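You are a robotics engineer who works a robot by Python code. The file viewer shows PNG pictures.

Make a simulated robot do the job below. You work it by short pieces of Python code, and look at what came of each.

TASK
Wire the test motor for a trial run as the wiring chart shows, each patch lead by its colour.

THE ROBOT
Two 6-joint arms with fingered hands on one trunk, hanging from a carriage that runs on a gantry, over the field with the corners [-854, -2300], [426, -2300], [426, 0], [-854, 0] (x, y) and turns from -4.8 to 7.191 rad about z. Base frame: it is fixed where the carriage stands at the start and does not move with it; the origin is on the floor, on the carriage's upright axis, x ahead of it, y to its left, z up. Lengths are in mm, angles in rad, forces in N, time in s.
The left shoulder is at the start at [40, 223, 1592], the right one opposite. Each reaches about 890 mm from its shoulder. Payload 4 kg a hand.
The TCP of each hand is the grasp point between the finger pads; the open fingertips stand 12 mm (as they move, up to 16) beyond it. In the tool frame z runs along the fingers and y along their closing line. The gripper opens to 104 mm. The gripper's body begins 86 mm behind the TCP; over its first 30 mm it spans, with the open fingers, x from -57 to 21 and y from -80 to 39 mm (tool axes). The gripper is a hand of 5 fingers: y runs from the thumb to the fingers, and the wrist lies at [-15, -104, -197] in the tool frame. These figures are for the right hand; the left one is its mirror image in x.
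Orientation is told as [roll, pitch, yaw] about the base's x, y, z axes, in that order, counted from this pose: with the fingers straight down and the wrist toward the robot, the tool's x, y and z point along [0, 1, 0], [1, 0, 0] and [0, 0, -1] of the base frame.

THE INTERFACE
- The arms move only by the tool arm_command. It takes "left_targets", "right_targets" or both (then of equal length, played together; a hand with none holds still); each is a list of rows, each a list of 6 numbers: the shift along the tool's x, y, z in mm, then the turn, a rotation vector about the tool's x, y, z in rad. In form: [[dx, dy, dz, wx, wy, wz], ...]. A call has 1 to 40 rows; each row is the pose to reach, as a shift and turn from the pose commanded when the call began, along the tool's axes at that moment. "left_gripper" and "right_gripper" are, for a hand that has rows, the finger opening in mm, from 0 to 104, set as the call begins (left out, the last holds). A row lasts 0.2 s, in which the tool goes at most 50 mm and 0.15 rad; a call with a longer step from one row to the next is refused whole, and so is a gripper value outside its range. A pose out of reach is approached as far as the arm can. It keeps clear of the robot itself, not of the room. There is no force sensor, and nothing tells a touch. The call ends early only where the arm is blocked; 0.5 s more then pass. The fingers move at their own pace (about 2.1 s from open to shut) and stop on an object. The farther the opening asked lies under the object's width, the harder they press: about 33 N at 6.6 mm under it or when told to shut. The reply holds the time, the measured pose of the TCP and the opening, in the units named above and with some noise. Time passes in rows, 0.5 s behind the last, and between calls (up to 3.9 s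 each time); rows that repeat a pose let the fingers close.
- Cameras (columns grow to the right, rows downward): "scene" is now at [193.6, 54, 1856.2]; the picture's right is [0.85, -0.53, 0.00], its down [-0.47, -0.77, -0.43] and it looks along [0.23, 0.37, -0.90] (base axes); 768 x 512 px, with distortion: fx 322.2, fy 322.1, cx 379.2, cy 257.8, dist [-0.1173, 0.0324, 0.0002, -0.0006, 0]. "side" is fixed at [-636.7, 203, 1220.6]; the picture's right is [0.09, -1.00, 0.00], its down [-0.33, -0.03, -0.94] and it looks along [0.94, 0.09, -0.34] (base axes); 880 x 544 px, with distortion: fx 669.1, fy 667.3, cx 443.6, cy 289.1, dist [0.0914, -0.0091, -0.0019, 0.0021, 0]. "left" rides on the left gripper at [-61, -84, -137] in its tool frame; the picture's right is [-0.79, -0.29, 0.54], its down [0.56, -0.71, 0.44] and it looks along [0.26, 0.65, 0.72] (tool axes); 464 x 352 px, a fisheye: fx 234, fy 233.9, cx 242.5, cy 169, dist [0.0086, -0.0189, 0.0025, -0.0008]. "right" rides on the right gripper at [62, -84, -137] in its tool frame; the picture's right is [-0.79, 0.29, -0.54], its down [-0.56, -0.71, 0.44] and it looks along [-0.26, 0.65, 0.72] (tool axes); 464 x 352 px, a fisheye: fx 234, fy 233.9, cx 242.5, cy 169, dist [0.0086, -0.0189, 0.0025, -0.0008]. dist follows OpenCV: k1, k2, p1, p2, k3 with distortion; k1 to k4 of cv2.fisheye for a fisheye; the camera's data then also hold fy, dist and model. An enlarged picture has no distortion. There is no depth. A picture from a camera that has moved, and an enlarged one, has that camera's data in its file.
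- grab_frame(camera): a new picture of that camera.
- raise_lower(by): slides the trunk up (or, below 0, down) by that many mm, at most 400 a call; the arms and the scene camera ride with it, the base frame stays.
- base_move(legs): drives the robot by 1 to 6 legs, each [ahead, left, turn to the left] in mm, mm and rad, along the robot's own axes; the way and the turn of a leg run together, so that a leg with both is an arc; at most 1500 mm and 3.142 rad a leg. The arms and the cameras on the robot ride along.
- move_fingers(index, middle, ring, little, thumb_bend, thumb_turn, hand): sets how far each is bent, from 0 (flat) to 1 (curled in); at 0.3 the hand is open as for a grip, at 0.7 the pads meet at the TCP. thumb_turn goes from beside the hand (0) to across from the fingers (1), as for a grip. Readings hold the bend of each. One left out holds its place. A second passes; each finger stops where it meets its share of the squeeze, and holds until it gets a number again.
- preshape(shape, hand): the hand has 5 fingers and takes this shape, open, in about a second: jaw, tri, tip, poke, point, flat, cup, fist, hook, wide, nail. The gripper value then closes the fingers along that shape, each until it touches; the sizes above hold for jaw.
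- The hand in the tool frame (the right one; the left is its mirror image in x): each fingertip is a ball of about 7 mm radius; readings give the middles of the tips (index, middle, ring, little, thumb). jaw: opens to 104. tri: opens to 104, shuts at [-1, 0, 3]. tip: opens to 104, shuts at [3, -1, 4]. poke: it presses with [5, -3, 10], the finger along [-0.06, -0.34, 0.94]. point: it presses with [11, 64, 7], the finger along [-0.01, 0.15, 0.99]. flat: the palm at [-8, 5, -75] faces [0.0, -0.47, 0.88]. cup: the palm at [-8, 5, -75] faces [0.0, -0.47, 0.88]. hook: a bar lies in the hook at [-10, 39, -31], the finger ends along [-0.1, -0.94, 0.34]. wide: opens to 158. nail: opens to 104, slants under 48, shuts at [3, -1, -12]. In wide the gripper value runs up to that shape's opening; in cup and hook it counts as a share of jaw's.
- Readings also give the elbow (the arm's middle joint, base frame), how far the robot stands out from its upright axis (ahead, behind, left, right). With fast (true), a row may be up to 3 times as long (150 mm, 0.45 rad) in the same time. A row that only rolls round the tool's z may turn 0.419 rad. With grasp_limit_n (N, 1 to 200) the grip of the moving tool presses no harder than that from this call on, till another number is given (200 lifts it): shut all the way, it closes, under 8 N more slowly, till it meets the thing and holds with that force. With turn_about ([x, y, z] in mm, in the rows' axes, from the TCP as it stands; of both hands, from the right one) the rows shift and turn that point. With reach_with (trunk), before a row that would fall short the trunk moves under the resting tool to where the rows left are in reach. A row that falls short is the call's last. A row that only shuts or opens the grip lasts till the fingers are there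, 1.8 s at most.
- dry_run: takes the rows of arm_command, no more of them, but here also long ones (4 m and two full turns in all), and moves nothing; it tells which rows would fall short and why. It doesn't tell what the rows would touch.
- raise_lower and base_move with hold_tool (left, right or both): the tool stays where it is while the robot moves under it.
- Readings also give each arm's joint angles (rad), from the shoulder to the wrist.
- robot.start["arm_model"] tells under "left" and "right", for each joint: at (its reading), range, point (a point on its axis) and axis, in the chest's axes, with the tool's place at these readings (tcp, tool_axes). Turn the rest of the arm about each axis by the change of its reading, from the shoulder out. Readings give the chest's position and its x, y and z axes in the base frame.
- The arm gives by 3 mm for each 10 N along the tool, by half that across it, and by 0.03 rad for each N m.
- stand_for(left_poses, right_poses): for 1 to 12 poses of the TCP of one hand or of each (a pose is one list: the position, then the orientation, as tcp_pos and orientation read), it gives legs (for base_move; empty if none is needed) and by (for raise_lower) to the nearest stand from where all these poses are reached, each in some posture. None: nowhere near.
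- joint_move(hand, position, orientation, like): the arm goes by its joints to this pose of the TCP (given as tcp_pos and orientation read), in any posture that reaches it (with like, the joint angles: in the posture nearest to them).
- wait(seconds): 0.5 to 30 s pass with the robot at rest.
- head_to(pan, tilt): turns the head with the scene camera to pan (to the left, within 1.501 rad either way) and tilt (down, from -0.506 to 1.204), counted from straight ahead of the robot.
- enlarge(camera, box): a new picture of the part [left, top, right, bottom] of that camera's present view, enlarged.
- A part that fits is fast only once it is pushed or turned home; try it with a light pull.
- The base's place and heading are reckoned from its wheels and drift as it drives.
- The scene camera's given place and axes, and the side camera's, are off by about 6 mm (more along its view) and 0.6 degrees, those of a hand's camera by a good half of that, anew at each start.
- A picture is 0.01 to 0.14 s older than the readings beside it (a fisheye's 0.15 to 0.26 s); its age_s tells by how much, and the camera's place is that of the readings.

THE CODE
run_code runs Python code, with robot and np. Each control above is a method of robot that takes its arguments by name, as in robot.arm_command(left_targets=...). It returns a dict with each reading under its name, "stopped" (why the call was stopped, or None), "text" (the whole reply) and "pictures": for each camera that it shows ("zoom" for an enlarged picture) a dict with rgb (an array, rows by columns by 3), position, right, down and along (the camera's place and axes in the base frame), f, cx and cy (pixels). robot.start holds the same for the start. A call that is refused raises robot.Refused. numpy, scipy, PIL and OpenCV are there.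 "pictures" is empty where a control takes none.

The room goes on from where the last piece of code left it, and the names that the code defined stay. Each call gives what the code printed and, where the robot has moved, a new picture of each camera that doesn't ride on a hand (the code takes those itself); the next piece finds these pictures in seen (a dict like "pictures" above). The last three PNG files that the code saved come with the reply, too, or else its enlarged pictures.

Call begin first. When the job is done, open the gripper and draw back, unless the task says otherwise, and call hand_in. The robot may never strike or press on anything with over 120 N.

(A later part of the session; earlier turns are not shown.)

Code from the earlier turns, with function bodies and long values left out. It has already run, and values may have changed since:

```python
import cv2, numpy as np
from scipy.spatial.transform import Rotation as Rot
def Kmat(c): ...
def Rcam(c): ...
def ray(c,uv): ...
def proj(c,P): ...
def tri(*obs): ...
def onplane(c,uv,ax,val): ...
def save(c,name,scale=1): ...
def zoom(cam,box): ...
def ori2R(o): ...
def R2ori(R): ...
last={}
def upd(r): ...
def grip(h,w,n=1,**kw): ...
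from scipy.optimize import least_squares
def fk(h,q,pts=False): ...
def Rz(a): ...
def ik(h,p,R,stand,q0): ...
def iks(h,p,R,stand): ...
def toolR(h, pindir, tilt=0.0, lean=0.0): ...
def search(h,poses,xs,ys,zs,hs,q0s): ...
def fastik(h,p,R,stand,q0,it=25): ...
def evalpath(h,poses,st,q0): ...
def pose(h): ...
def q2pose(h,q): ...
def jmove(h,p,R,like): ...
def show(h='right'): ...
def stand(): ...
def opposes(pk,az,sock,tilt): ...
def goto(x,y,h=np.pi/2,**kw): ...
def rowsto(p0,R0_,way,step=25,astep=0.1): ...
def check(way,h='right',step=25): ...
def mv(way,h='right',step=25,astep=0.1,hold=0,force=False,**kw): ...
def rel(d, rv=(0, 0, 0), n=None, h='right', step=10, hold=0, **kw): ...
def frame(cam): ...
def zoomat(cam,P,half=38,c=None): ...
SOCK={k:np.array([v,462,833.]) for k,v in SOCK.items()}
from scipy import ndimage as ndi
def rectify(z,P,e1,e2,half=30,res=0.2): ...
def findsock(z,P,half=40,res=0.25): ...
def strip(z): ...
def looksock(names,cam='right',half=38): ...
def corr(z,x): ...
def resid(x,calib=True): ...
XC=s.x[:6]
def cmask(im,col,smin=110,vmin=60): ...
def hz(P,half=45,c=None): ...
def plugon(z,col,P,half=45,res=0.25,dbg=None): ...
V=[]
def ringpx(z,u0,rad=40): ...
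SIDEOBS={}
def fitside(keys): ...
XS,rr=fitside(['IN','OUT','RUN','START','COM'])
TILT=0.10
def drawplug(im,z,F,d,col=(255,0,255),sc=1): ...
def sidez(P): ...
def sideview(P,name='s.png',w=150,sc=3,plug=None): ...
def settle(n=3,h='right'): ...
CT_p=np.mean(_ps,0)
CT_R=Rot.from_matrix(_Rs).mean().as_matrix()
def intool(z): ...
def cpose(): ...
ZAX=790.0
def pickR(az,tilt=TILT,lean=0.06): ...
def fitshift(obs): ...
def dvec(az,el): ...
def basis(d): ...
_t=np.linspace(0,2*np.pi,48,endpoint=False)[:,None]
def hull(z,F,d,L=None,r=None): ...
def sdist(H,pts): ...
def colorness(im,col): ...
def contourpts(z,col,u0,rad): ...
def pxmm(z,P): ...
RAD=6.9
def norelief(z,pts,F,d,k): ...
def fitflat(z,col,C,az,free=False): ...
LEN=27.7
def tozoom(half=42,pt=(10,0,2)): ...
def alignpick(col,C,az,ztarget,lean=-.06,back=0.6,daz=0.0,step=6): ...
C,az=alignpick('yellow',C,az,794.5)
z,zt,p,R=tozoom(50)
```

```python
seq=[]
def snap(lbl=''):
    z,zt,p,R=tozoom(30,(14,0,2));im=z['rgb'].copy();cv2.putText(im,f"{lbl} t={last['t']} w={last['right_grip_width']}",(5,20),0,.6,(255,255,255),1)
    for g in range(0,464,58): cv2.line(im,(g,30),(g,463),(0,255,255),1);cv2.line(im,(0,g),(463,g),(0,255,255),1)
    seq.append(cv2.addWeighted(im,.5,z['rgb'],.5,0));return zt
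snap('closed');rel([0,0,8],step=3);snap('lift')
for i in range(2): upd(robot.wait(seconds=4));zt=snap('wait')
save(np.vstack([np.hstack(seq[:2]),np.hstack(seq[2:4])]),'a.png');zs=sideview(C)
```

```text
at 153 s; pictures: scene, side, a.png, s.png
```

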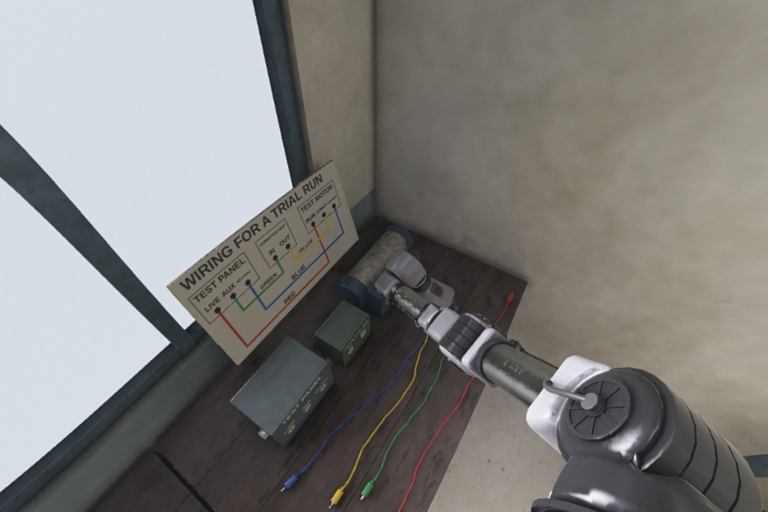

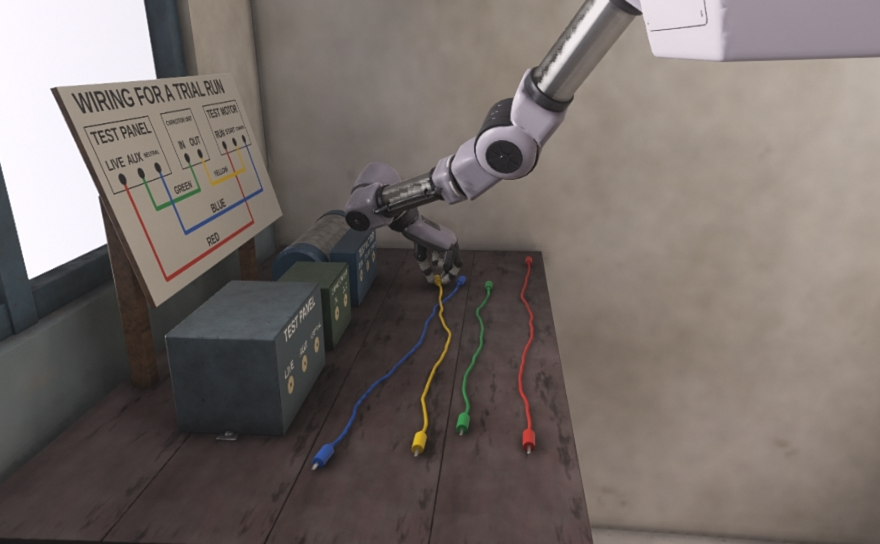

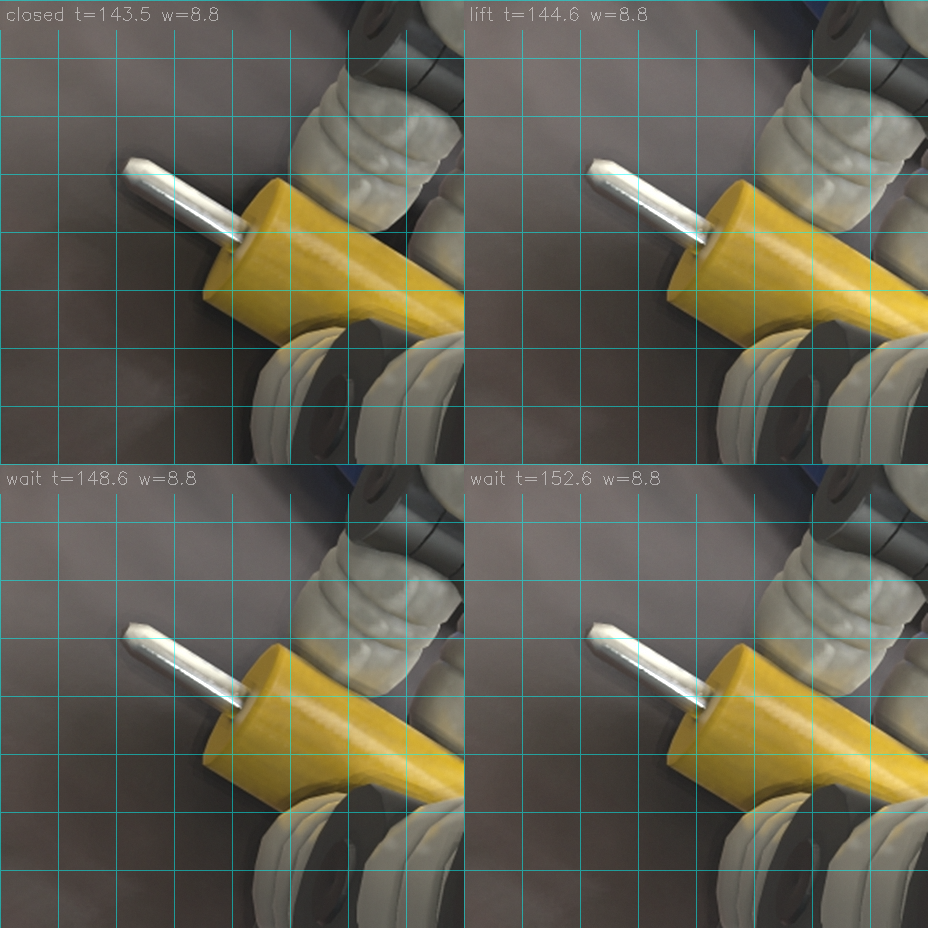

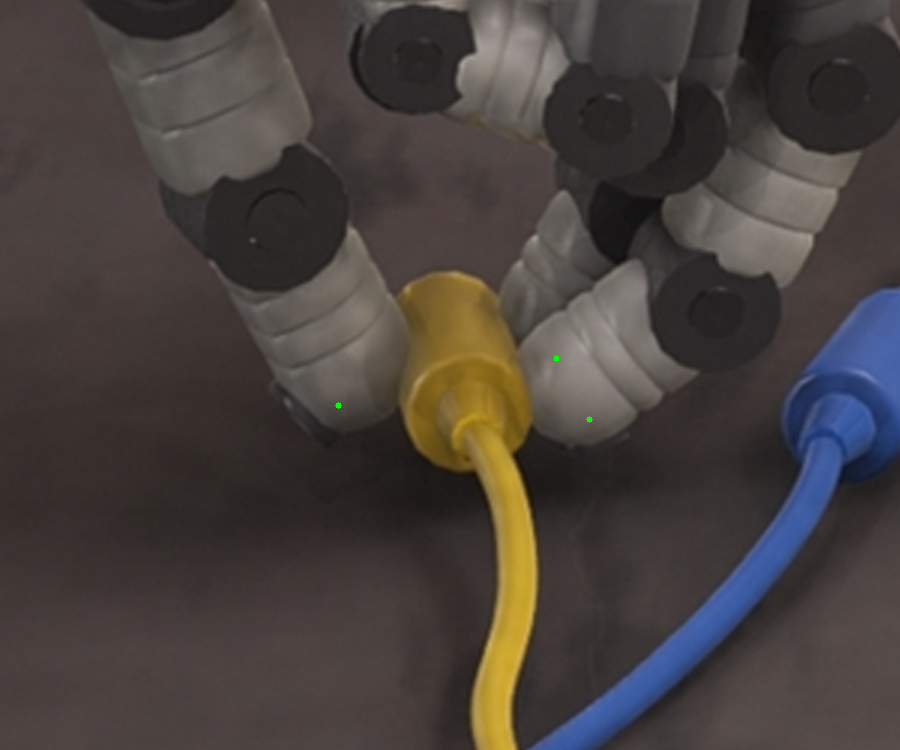

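```python
seq=[]
def sheet(name='a.png',n=3):
    s=seq+[np.zeros_like(seq[0])]*(-len(seq)%n);save(np.vstack([np.hstack(s[i:i+n]) for i in range(0,len(s),n)]),name)
grip('right',0,n=3,grasp_limit_n=12);snap('12N');upd(robot.wait(seconds=4));snap('wait')
for p,a in (([598,340,803],.7),([588,355,803],1.15),([578,370,803],np.pi/2)):
    mv([(p,toolR('right',a,TILT,-.06))],step=10,astep=.08);snap('az%.1f'%a)
    if last['right_grip_width']<4: break
upd(robot.wait(seconds=3));snap('wait');sheet()
```

```text
at 162 s; pictures: scene, side, a.png
```

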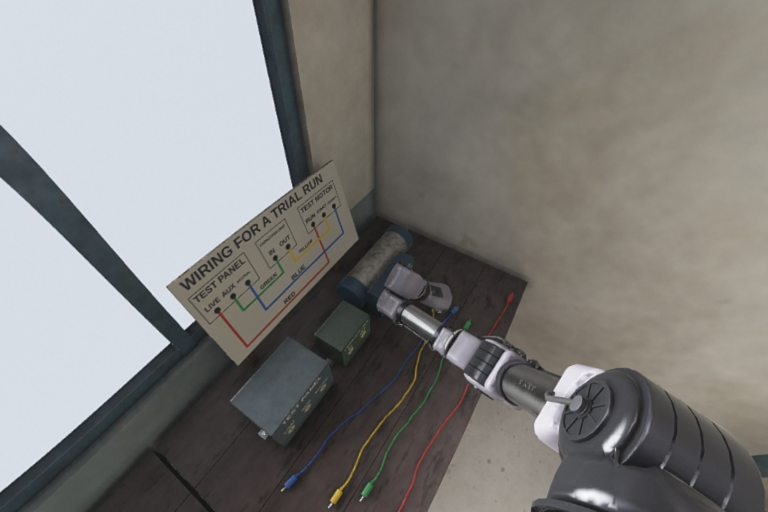

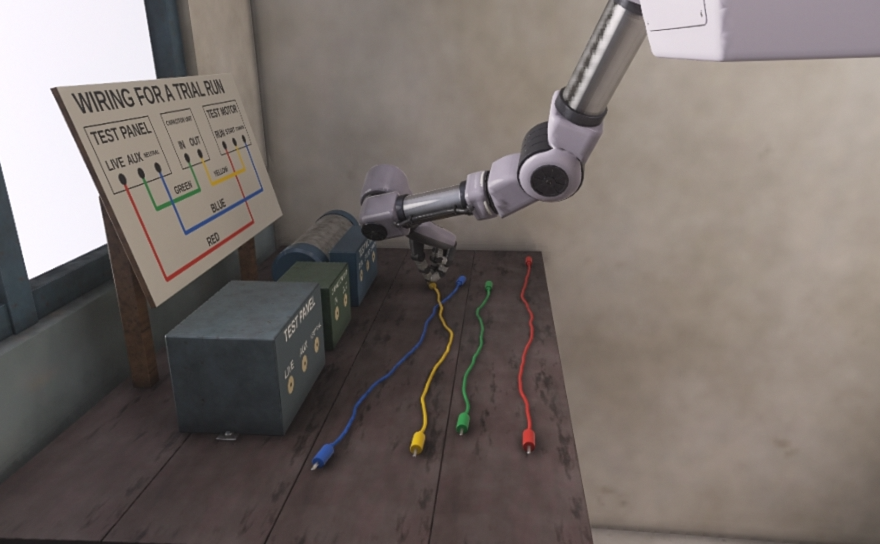

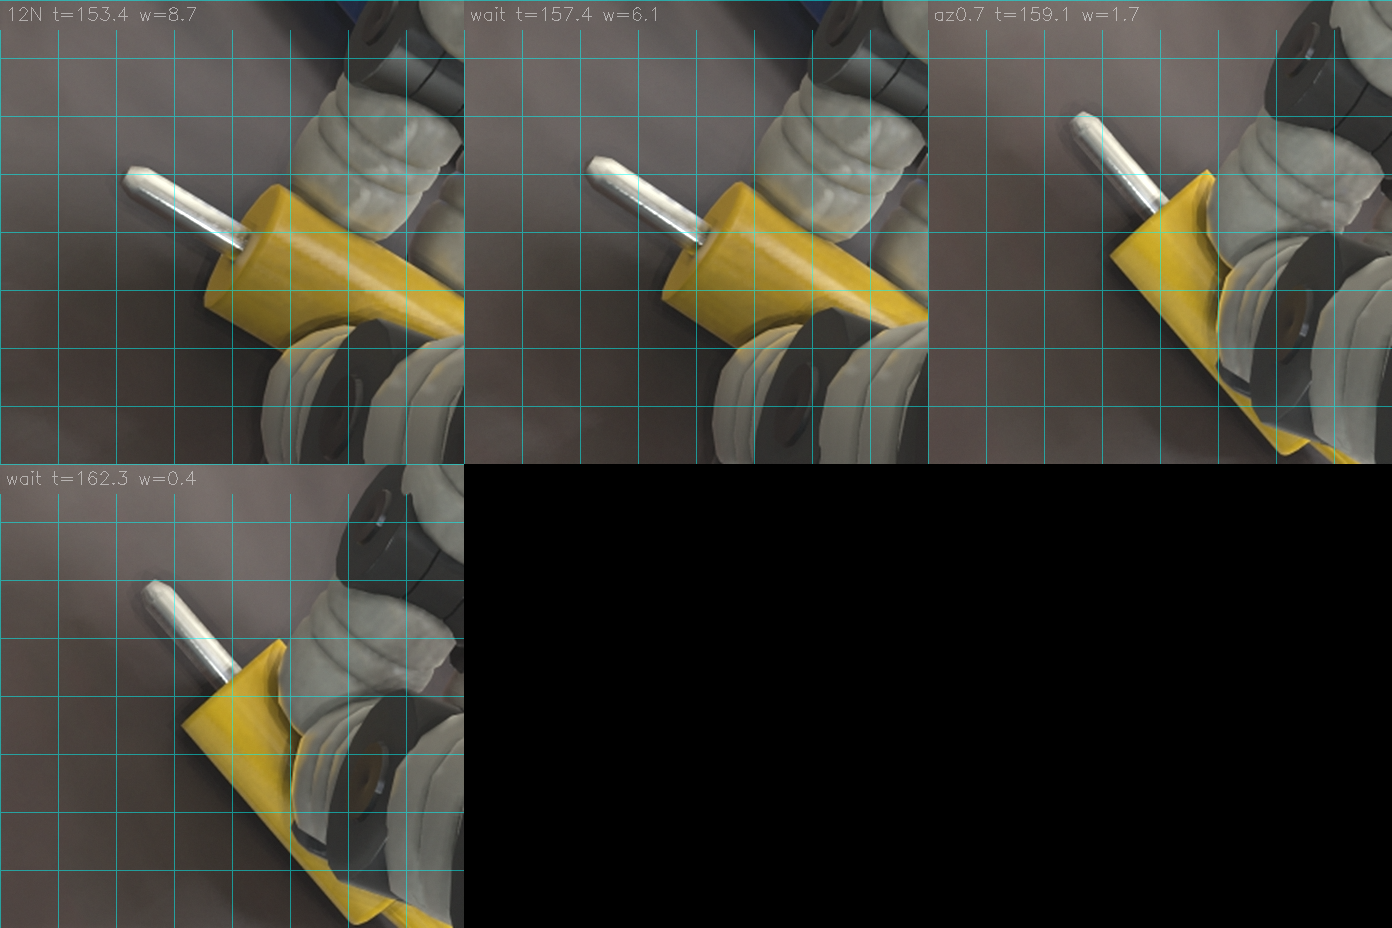

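```python
rel([0,0,12],step=6);grip('right',30);upd(robot.wait(seconds=.5))
z,zt,p,R=tozoom(60,(5,0,20));dbg=[];o=plugon(z,'yellow',np.r_[p[:2],ZAX],dbg=dbg);print(o);x,q=fitflat(z,'yellow',o[0],0.3);print(x,q)
C=np.r_[x[:2],ZAX];az=x[2]
mv([([C[0],C[1],808],pickR(az,lean=-.06))],hold=1);upd(robot.wait(seconds=.5))
C,az=alignpick('yellow',C,az,800,back=0.8)
C,az=alignpick('yellow',C,az,793,back=0.8)
z,zt,p,R=tozoom(50);print(p,pose('right')[0],fitflat(z,'yellow',C,az));save(z,'b.png',1.5);zs=sideview(C)
```

```text
(array([601.772, 335.504, 790.   ]), np.float64(0.2748893571891069), np.float64(17.10199342587805), np.float64(32.46424373742184))
[602.489 335.879   0.271] 0.91
plug [601.201 334.194   0.275] 0.78 move [-2.5   -1.043 -8.178]
plug [602.409 334.571   0.278] 0.79 move [-0.29  -0.74  -8.483]
[600.144 333.267 793.168] [601.9 332.2 792.8] (array([600.213, 333.647,   0.276]), 0.82)
at 169 s; pictures: scene, side, b.png, s.png
```

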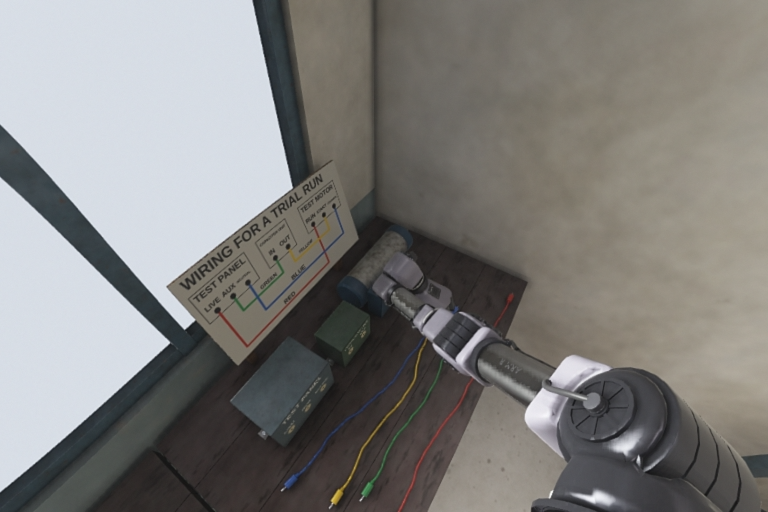

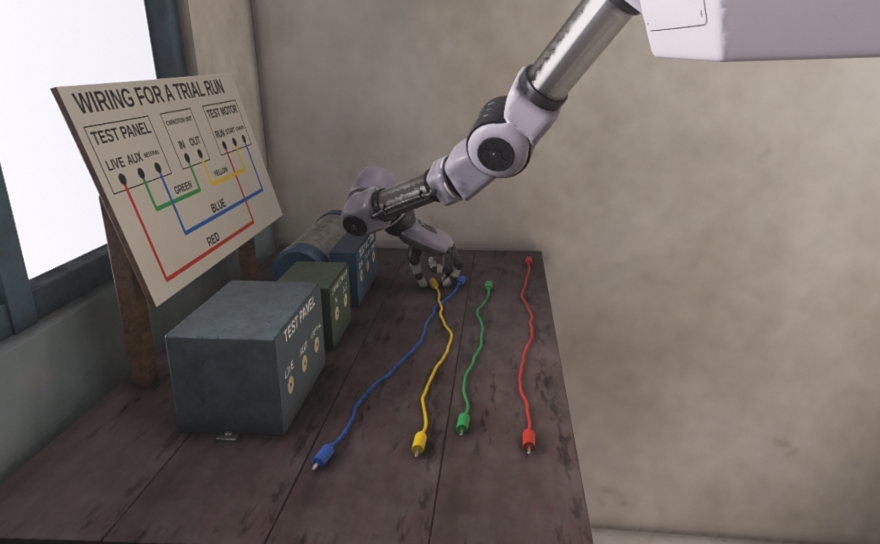

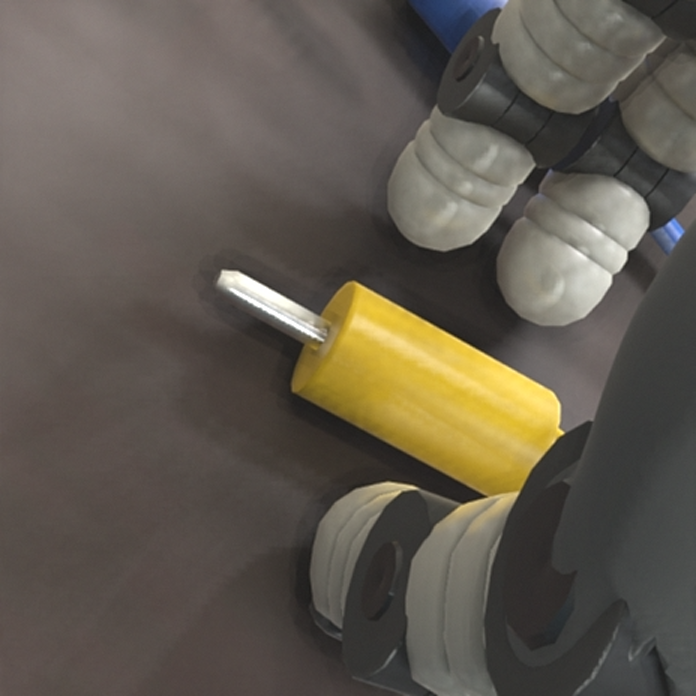

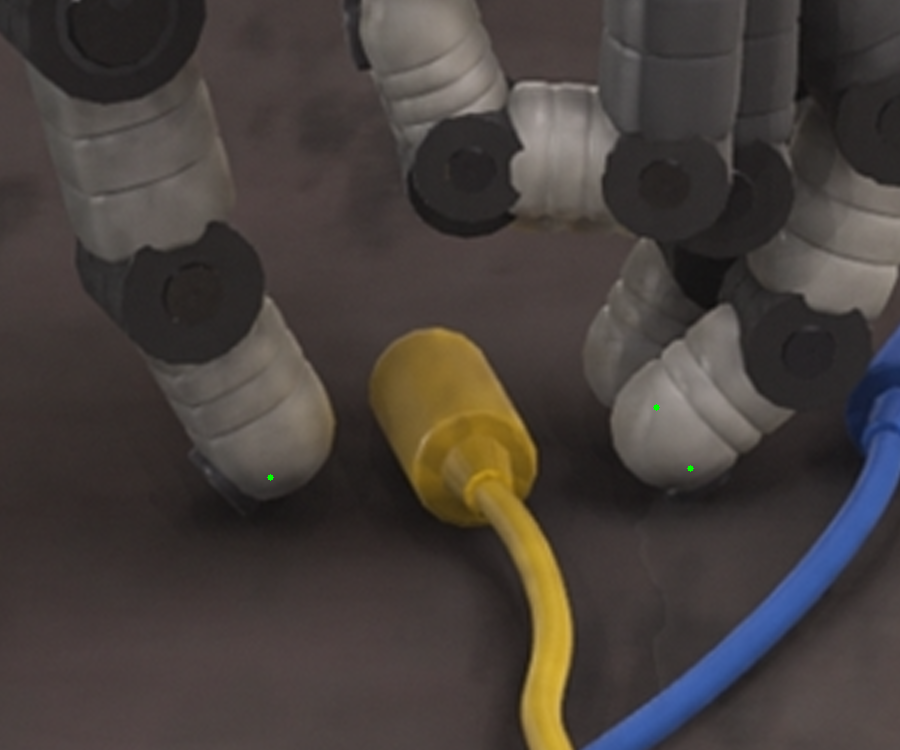

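```python
def fithand(zt,col,x0=None,show_=None):
    x=np.array([14.3,-.5,3.5,0,0.1]) if x0 is None else np.array(x0,float)
    k=pxmm(zt,x[:3]);pts0=contourpts(zt,col,proj(zt,x[:3]-[8,0,0]),22*k);xp=x.copy()
    def f(x):
        s=sdist(hull(zt,x[:3],dvec(x[3],x[4])),pts)/k
        return np.r_[s,(x[2]-xp[2])*.02,(x[4]-xp[4])*.3]
    pts=pts0
    for sc in (1.5,.6,.3,.15):
        d=dvec(x[3],x[4]);a,b=proj(zt,[x[:3],x[:3]-LEN*d]);e=(b-a)/np.linalg.norm(b-a);s=(pts0-a)@e;l=np.abs((pts0-a)@[-e[1],e[0]])
        pts=pts0[~((s<3*k)&(l<2.8*k))&~((s>2*k)&(l<6.9*k-3*sc*k))&(s<22*k)]
        x=least_squares(f,x,loss='cauchy' if sc>.5 else 'arctan',f_scale=sc,x_scale=[1,1,1,.05,.05]).x
    if show_ is not None:
        im=cv2.resize(zt['rgb'],None,fx=1.5,fy=1.5,interpolation=cv2.INTER_CUBIC);drawplug(im,zt,x[:3],dvec(x[3],x[4]),sc=1.5);show_.append(im)
    return x,int((np.abs(f(x))<.15).sum())
seq=[];dbg=[]
grip('right',0,n=3,grasp_limit_n=3);zt=snap('3N');print(fithand(zt,'yellow'))
rel([0,0,-3]);upd(robot.wait(seconds=.5));zt=snap('press');print(fithand(zt,'yellow'),cpose()[0])
grip('right',0,n=2,grasp_limit_n=5);zt=snap('5N');print(fithand(zt,'yellow'))
rel([0,0,11],step=3);upd(robot.wait(seconds=.5));zt=snap('lift');print(fithand(zt,'yellow',show_=dbg),cpose()[0])
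sheet(n=2);save(dbg[0],'b.png');zs=sideview(C)
```

```text
(array([13.629, -1.699,  5.215,  0.038,  0.093]), 239)
(array([13.363, -1.157,  5.426,  0.038,  0.099]), 328) [600.435 333.947 792.841]
(array([12.891, -0.147,  6.943,  0.222,  0.382]), 323)
(array([13.759, -0.745,  5.907,  0.083,  0.107]), 336) [600.521 334.234 799.948]
at 174 s; pictures: scene, side, a.png, b.png, s.png
```

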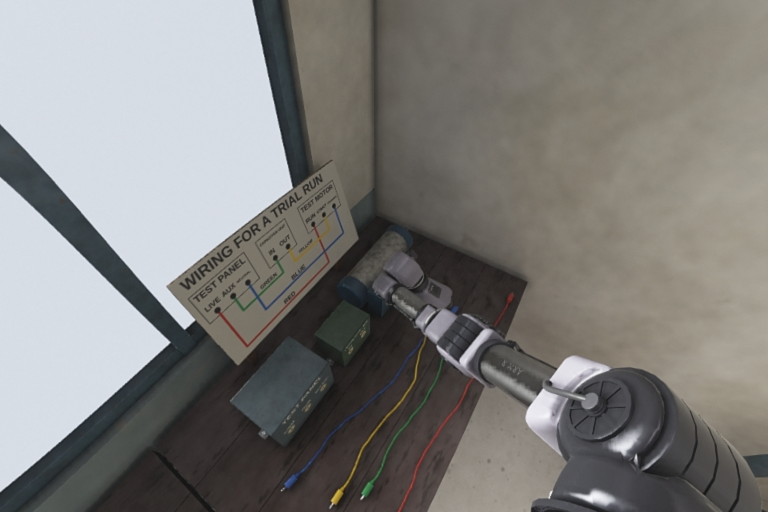

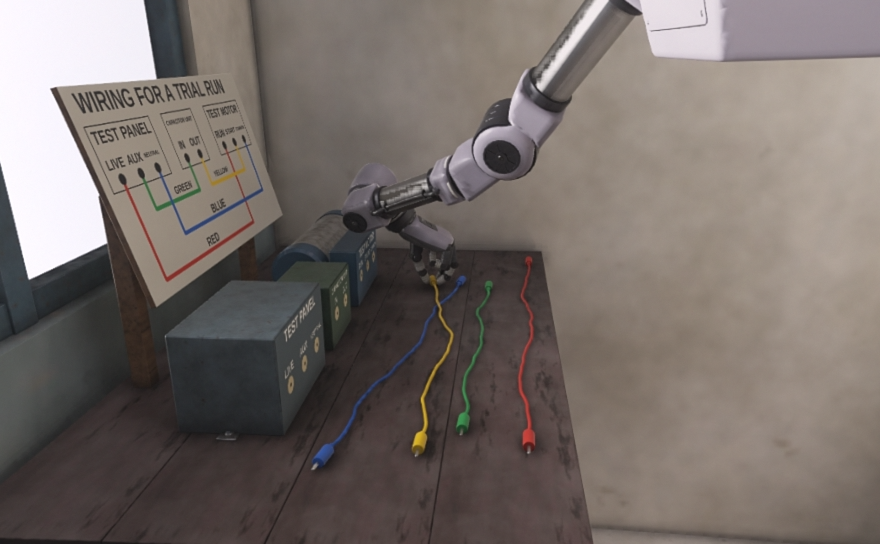

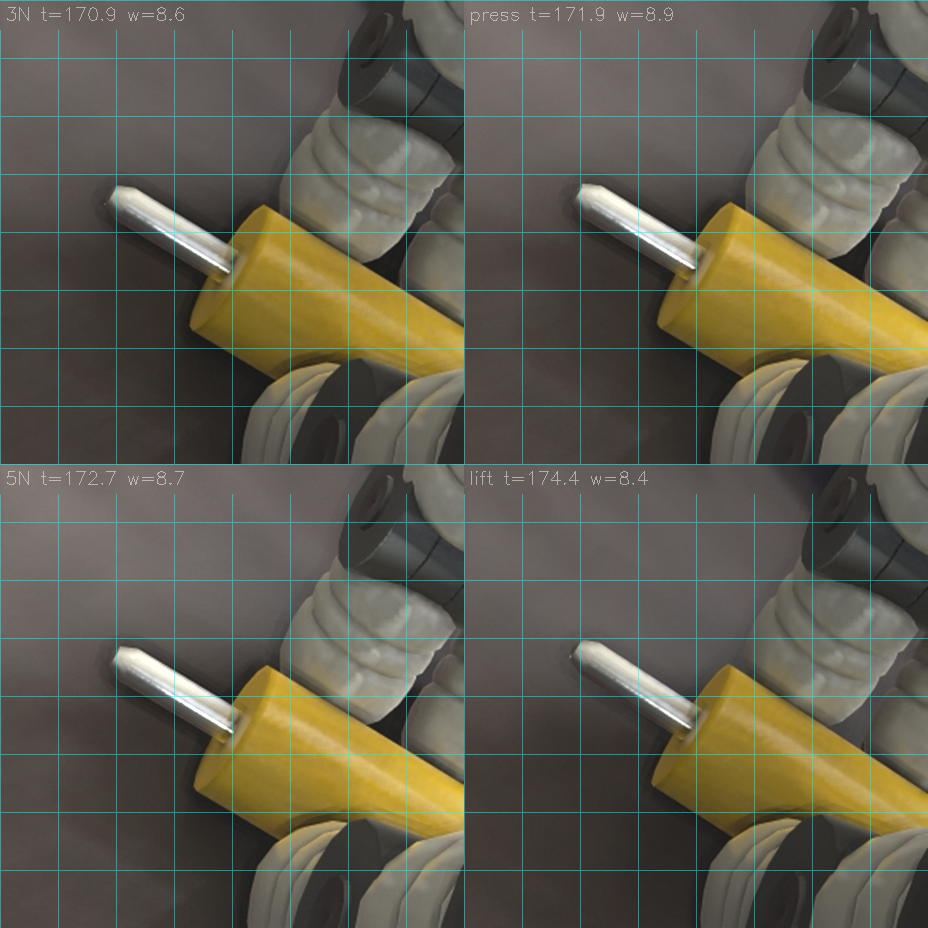

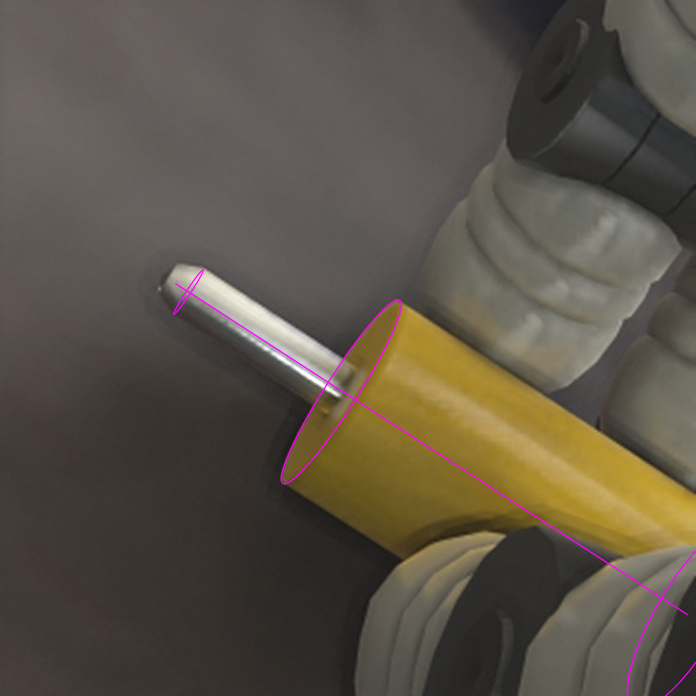

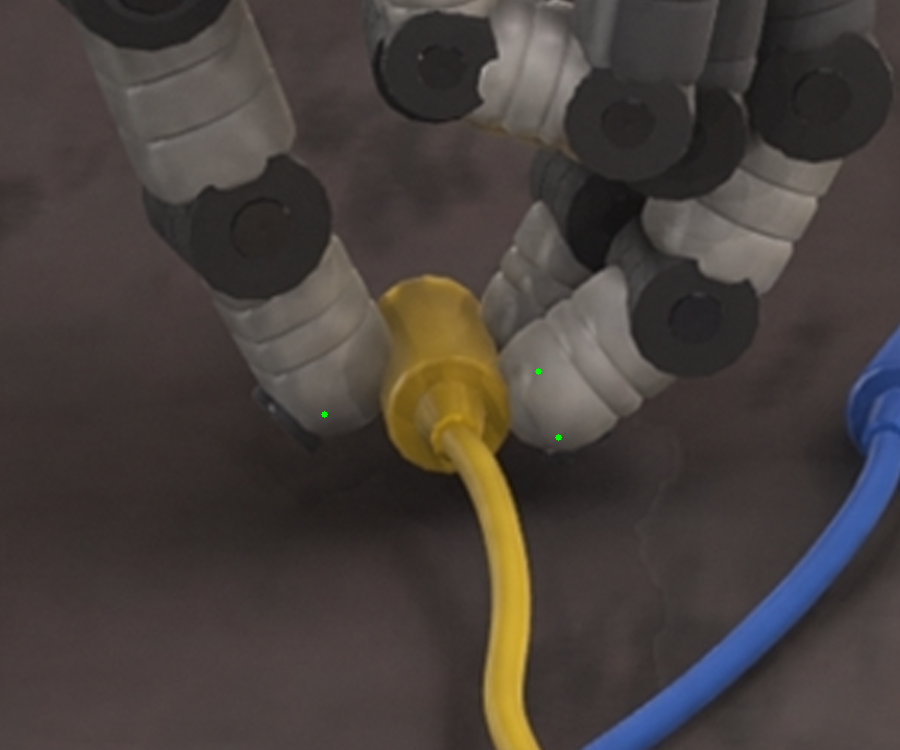

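```python
PIN=14;seq=[]
for p,a in (([595,345,802],.7),([587,357,802],1.15),([578,370,802],np.pi/2)):
    mv([(p,toolR('right',a,TILT,-.06))],step=10,astep=.08);zt=snap('az%.1f'%a)
    if last['right_grip_width']<5: break
    print(fithand(zt,'yellow'))
upd(robot.wait(seconds=3));zt=snap('wait');print(fithand(zt,'yellow'));sheet(n=2)
```

```text
(array([13.463, -1.173,  6.634,  0.049,  0.123]), 368)
(array([13.443, -1.155,  6.694,  0.05 ,  0.123]), 363)
(array([13.398, -1.073,  6.869,  0.052,  0.123]), 362)
(array([13.379, -1.036,  6.952,  0.052,  0.124]), 362)
at 183 s; pictures: scene, side, a.png
```

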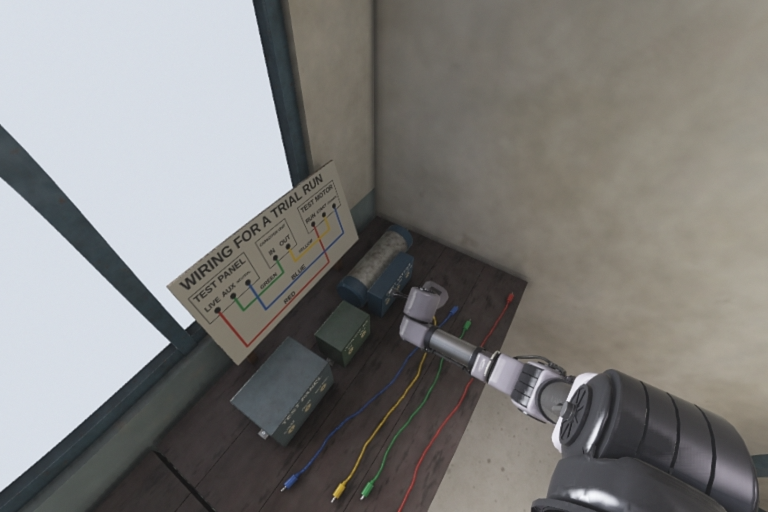

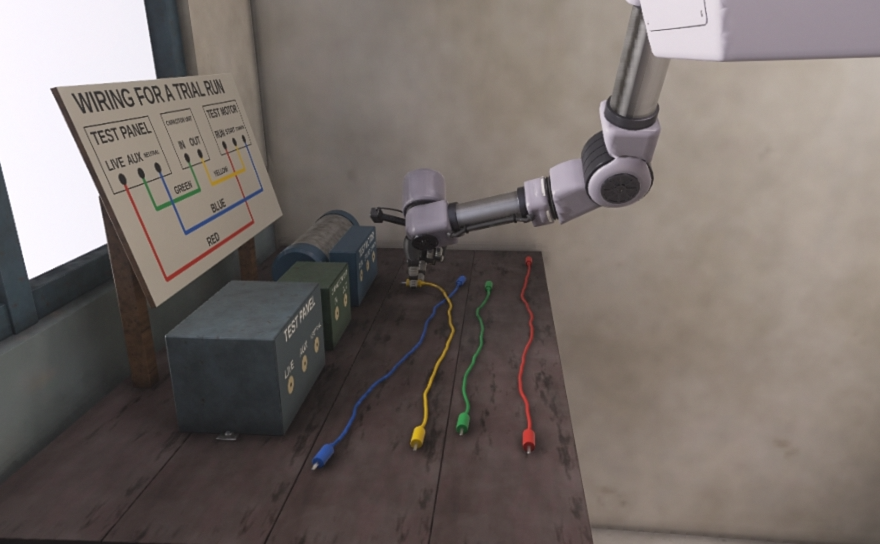

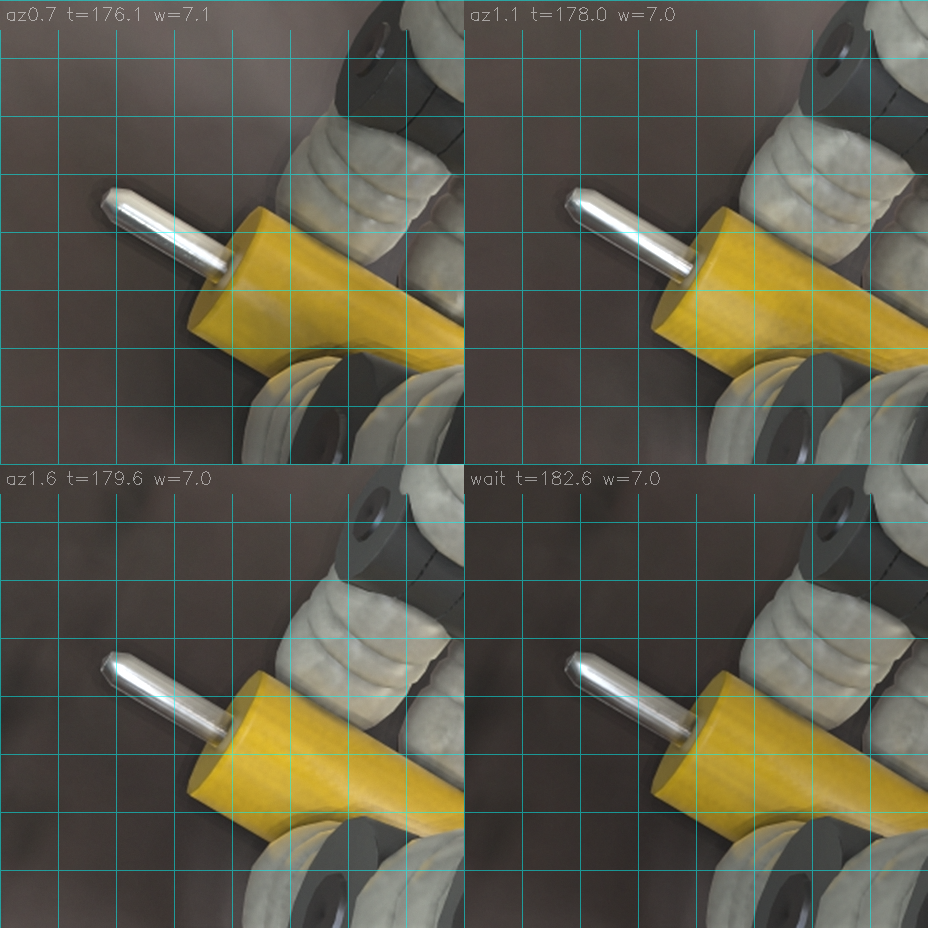

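```python
def squareR(xh,lean=-.06,el=0.0):
    R=toolR('right',np.pi/2,TILT,lean);d=R@dvec(xh[3],xh[4]);t=dvec(np.pi/2,el);a=np.cross(d,t)
    return Rot.from_rotvec(a/np.linalg.norm(a)*np.arcsin(np.linalg.norm(a))).as_matrix()@R
def tiptool(xh): return xh[:3]+PIN*dvec(xh[3],xh[4])
def sight(col,k,xh,name='s.png'):
    zh,zt,p,R=tozoom(30,(14,0,2));dbg=[];xh,n=fithand(zt,col,xh,dbg)
    T=p+R@tiptool(xh);d=R@dvec(xh[3],xh[4])
    zk=hz(SOCK[k],38);o=dict(p=p,R=R,xh=xh,T=T,d=d,zh=zh,zk=zk)
    zs=sidez((T+SOCK[k])/2);o['zs']=zs
    sc=4;im=cv2.resize(zs['rgb'],None,fx=sc,fy=sc,interpolation=cv2.INTER_CUBIC);raw=im.copy();drawplug(im,zs,T-PIN*d,d,sc=sc)
    u=proj(zs,[T-16*d,SOCK[k]]);x0=int(u[:,0].min()-30);x1=int(u[:,0].max()+30);y0=int(u[:,1].mean()-50);y1=y0+100;o['crop']=(x0,y0,sc)
    save(np.vstack([raw[y0*sc:y1*sc,x0*sc:x1*sc],im[y0*sc:y1*sc,x0*sc:x1*sc]]),name)
    save(np.hstack([dbg[0],cv2.resize(zk['rgb'],(696,696))]),'b.png')
    print('in hand',xh,n,'w',last['right_grip_width'],'tip',T,'dir',d,'t',last['t']);return o
xh,_=fithand(zt,'yellow');Ri=squareR(xh)
SOCK0={k:v.copy() for k,v in SOCK.items()}
T=SOCK['START']+[1,-45,-2];mv([(T-Ri@tiptool(xh),Ri)],step=12);upd(robot.wait(seconds=.5))
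o=sight('yellow','START',xh)
```

```text
in hand [13.492 -1.222  6.578  0.05   0.119] 360 w 7.0 tip [576.134 412.184 834.344] dir [-0.003  1.     0.006] t 184.2
at 184 s; pictures: scene, side, s.png, b.png
```

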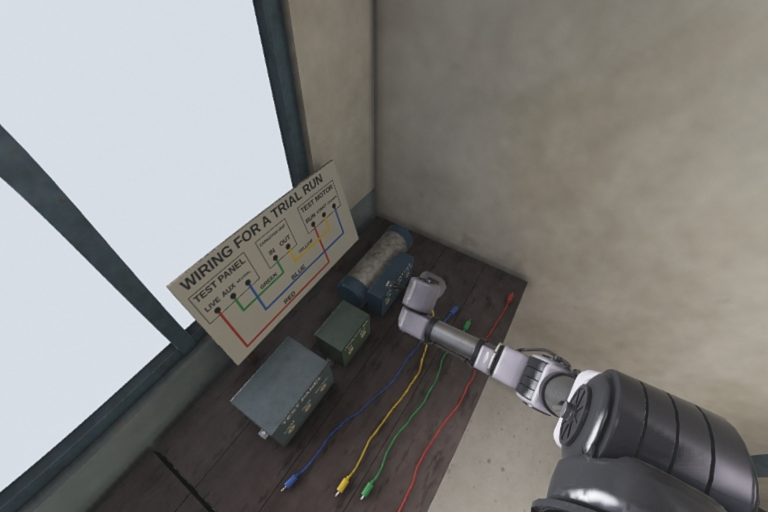

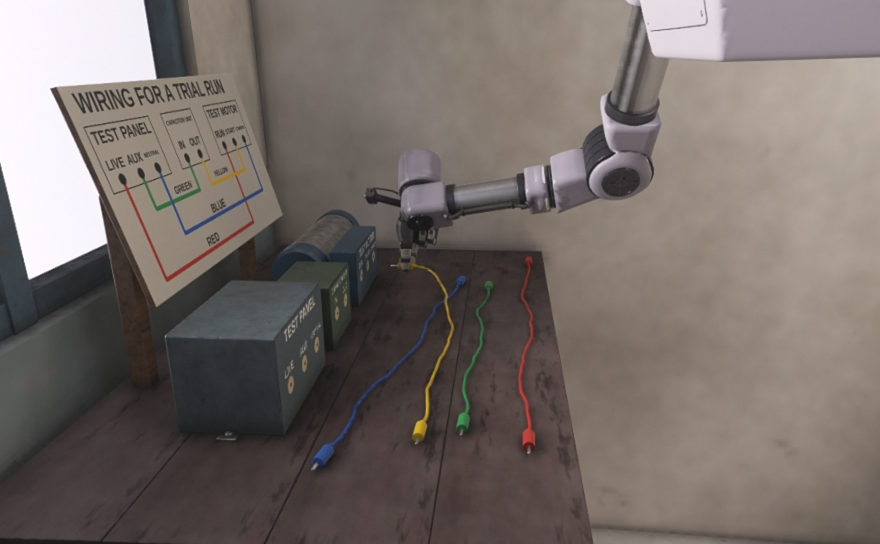

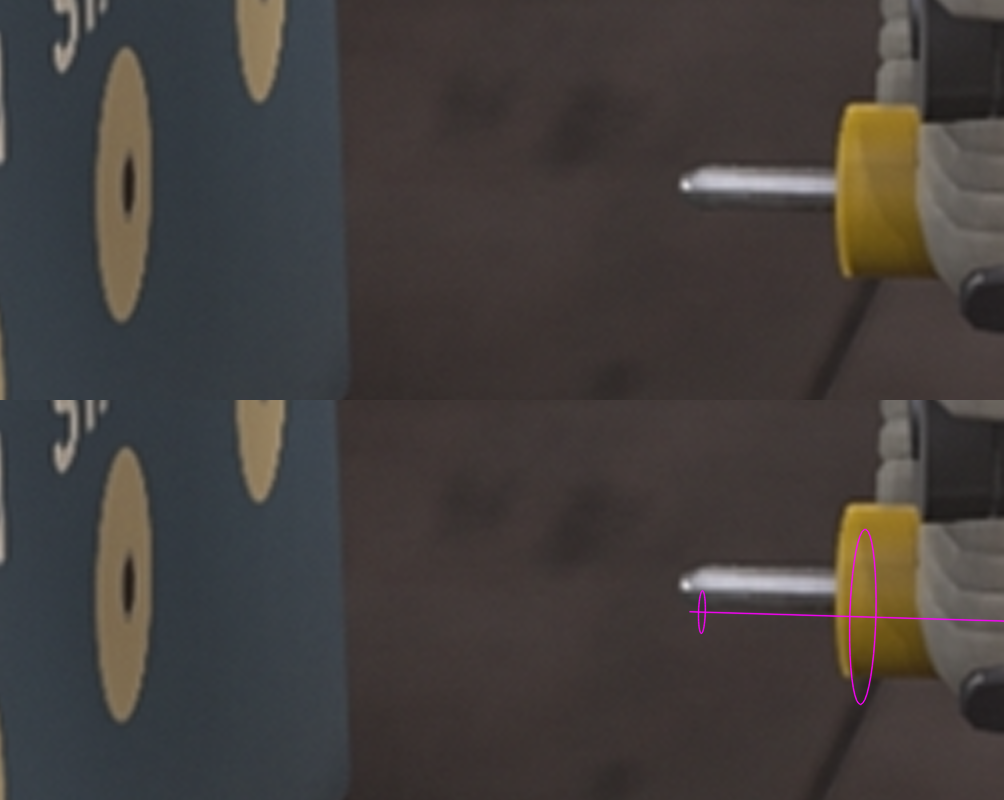

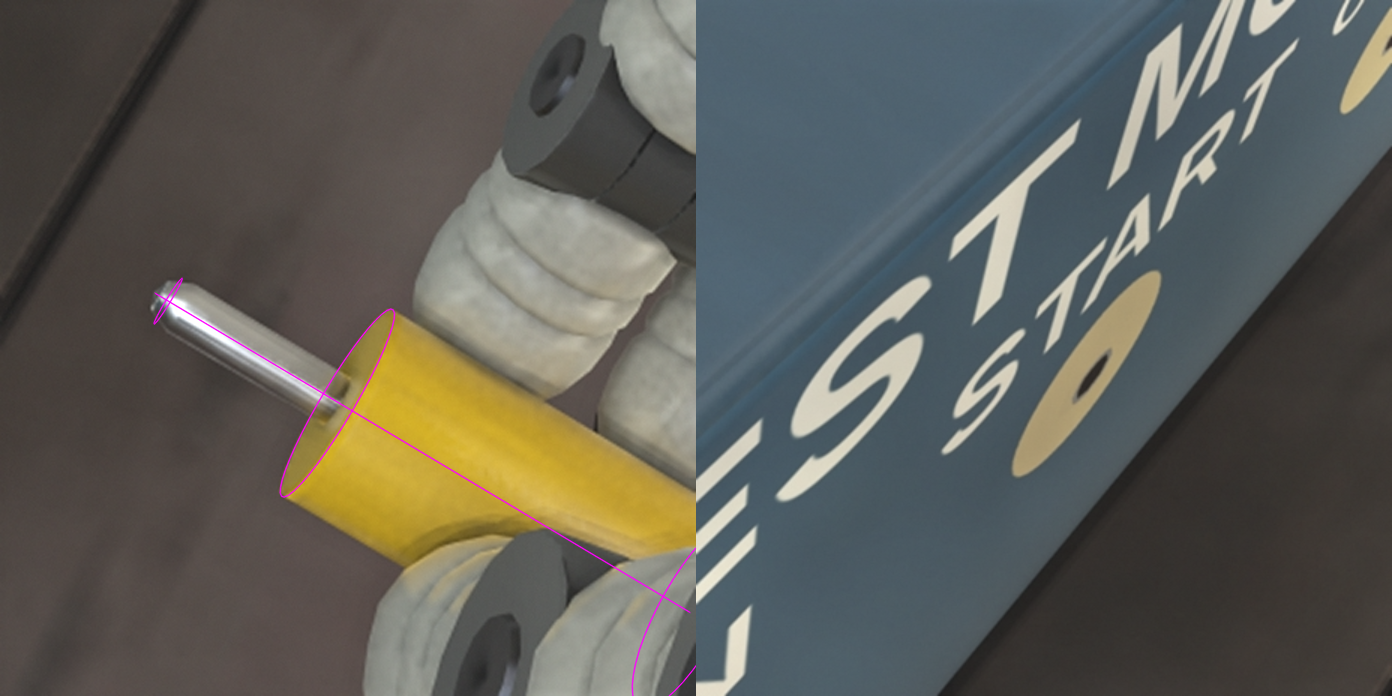

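```python
def sideshift(zs,col,F,d):
    k=pxmm(zs,F);H=hull(zs,F,d);u=proj(zs,F);pts=contourpts(zs,col,u,13*k)
    e=proj(zs,F-d)-u;e/=np.linalg.norm(e)
    def f(x,pp): return sdist(H+x,pp)/k
    best=None
    for dx in np.arange(-5,5.1,.5):
        for dy in np.arange(-6,6.1,.5):
            x=np.array([dx,dy])*k;pp=pts[(pts-u-x)@e<4.5*k];sc_=np.exp(-(f(x,pp)/.4)**2).sum() if len(pp) else 0
            if best is None or sc_>best[0]: best=(sc_,x)
    x=best[1];pp=pts[(pts-u-x)@e<4.5*k]
    x=least_squares(f,x,args=(pp,),loss='cauchy',f_scale=.25).x
    return x,int((np.abs(f(x,pp))<.3).sum())
def ringhand(z,P):
    f=z['rgb'].astype(float);m=((f[...,0]-f[...,2])>0.2*f[...,0])&(f[...,0]>80)&(f[...,0]>=f[...,1]*1.02)&(f[...,1]>.78*f[...,0])&(f[...,2]>.42*f[...,0])
    m=ndi.binary_opening(m,iterations=1);L,n=ndi.label(ndi.binary_dilation(m,iterations=2));u0=proj(z,P);best=None
    for i in range(1,n+1):
        pts=np.argwhere((L==i)&m)[:,::-1]
        if len(pts)<250: continue
        h=cv2.convexHull(pts.astype(np.int32));M=cv2.moments(h);c=np.array([M['m10'],M['m01']])/M['m00']
        if best is None or np.linalg.norm(c-u0)<np.linalg.norm(best[0]-u0): best=(c,h[:,0].astype(float))
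    c,h=best;Pc=onplane(z,c,1,P[1])
    # remove the perspective bias with a model ring
    o_,d_=ray(z,c);Pc=o_+d_*((np.array(P)-o_)@d_);ring=Pc+11*np.c_[np.cos(_t),0*_t,np.sin(_t)];M=cv2.moments(proj(z,ring).astype(np.float32))
    return c-(np.array([M['m10'],M['m01']])/M['m00']-c),cv2.contourArea(h.astype(np.float32))/M['m00']
def solve(o,col,k,usehand=True):
    zs=o['zs'];sh,n=sideshift(zs,col,o['T']-PIN*o['d'],o['d']);ut=proj(zs,o['T'])+sh
    Tt,e1=tri((o['zh'],proj(o['zh'],o['T'])),(zs,ut))
    zo,uo=SIDEOBS[k];zo=corr(zo,XS)
    o['Tt']=Tt;o['ut']=ut;oo,dd=ray(zo,uo);o['us']=proj(zs,oo+dd*1000)
    # offset of the tip from the socket axis, across the side camera's view
    Sx=oo+dd*((Tt[0]-oo[0])/dd[0]);o['side_dz']=Tt[2]-Sx[2];o['side_gap']=Sx[1]-onplane(zs,ut,0,Tt[0])[1]
    print('side shift',sh/pxmm(zs,Tt),n,'tip',Tt,e1,'side dz %.2f gap %.2f'%(o['side_dz'],o['side_gap']))
    if usehand:
        uk,ar=ringhand(o['zk'],SOCK[k]);S,e2=tri((o['zk'],uk),(zo,uo));o['S']=S;print('sock',S,e2,'area ratio %.2f'%ar,'S-T',S-Tt)
    return o
o=solve(o,'yellow','START')
```

```text
side shift [-1.088 -2.2  ] 55 tip [574.155 412.65  837.318] [0.2, 0.2] side dz 1.38 gap 44.68
sock [576.339 457.937 835.229] [0.1, 0.1] area ratio 0.92 S-T [ 2.183 45.287 -2.089]
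at 184 s; pictures: none, as the robot has not moved
```

```python
SOCK['START']=o['S']
rel([2.2,14,-2.1],step=5);upd(robot.wait(seconds=.5))
o=sight('yellow','START',o['xh']);o=solve(o,'yellow','START')
```

```text
in hand [13.468 -1.178  6.647  0.05   0.119] 357 w 7.0 tip [576.734 427.339 830.297] dir [-0.004  1.     0.006] t 185.6
side shift [ 0.793 -3.913] 69 tip [574.121 426.835 834.962] [1.0, 1.0] side dz -0.99 gap 31.64
sock [573.984 458.373 835.943] [0.8, 0.8] area ratio 0.87 S-T [-0.137 31.538  0.981]
at 186 s; pictures: scene, side, s.png, b.png
```

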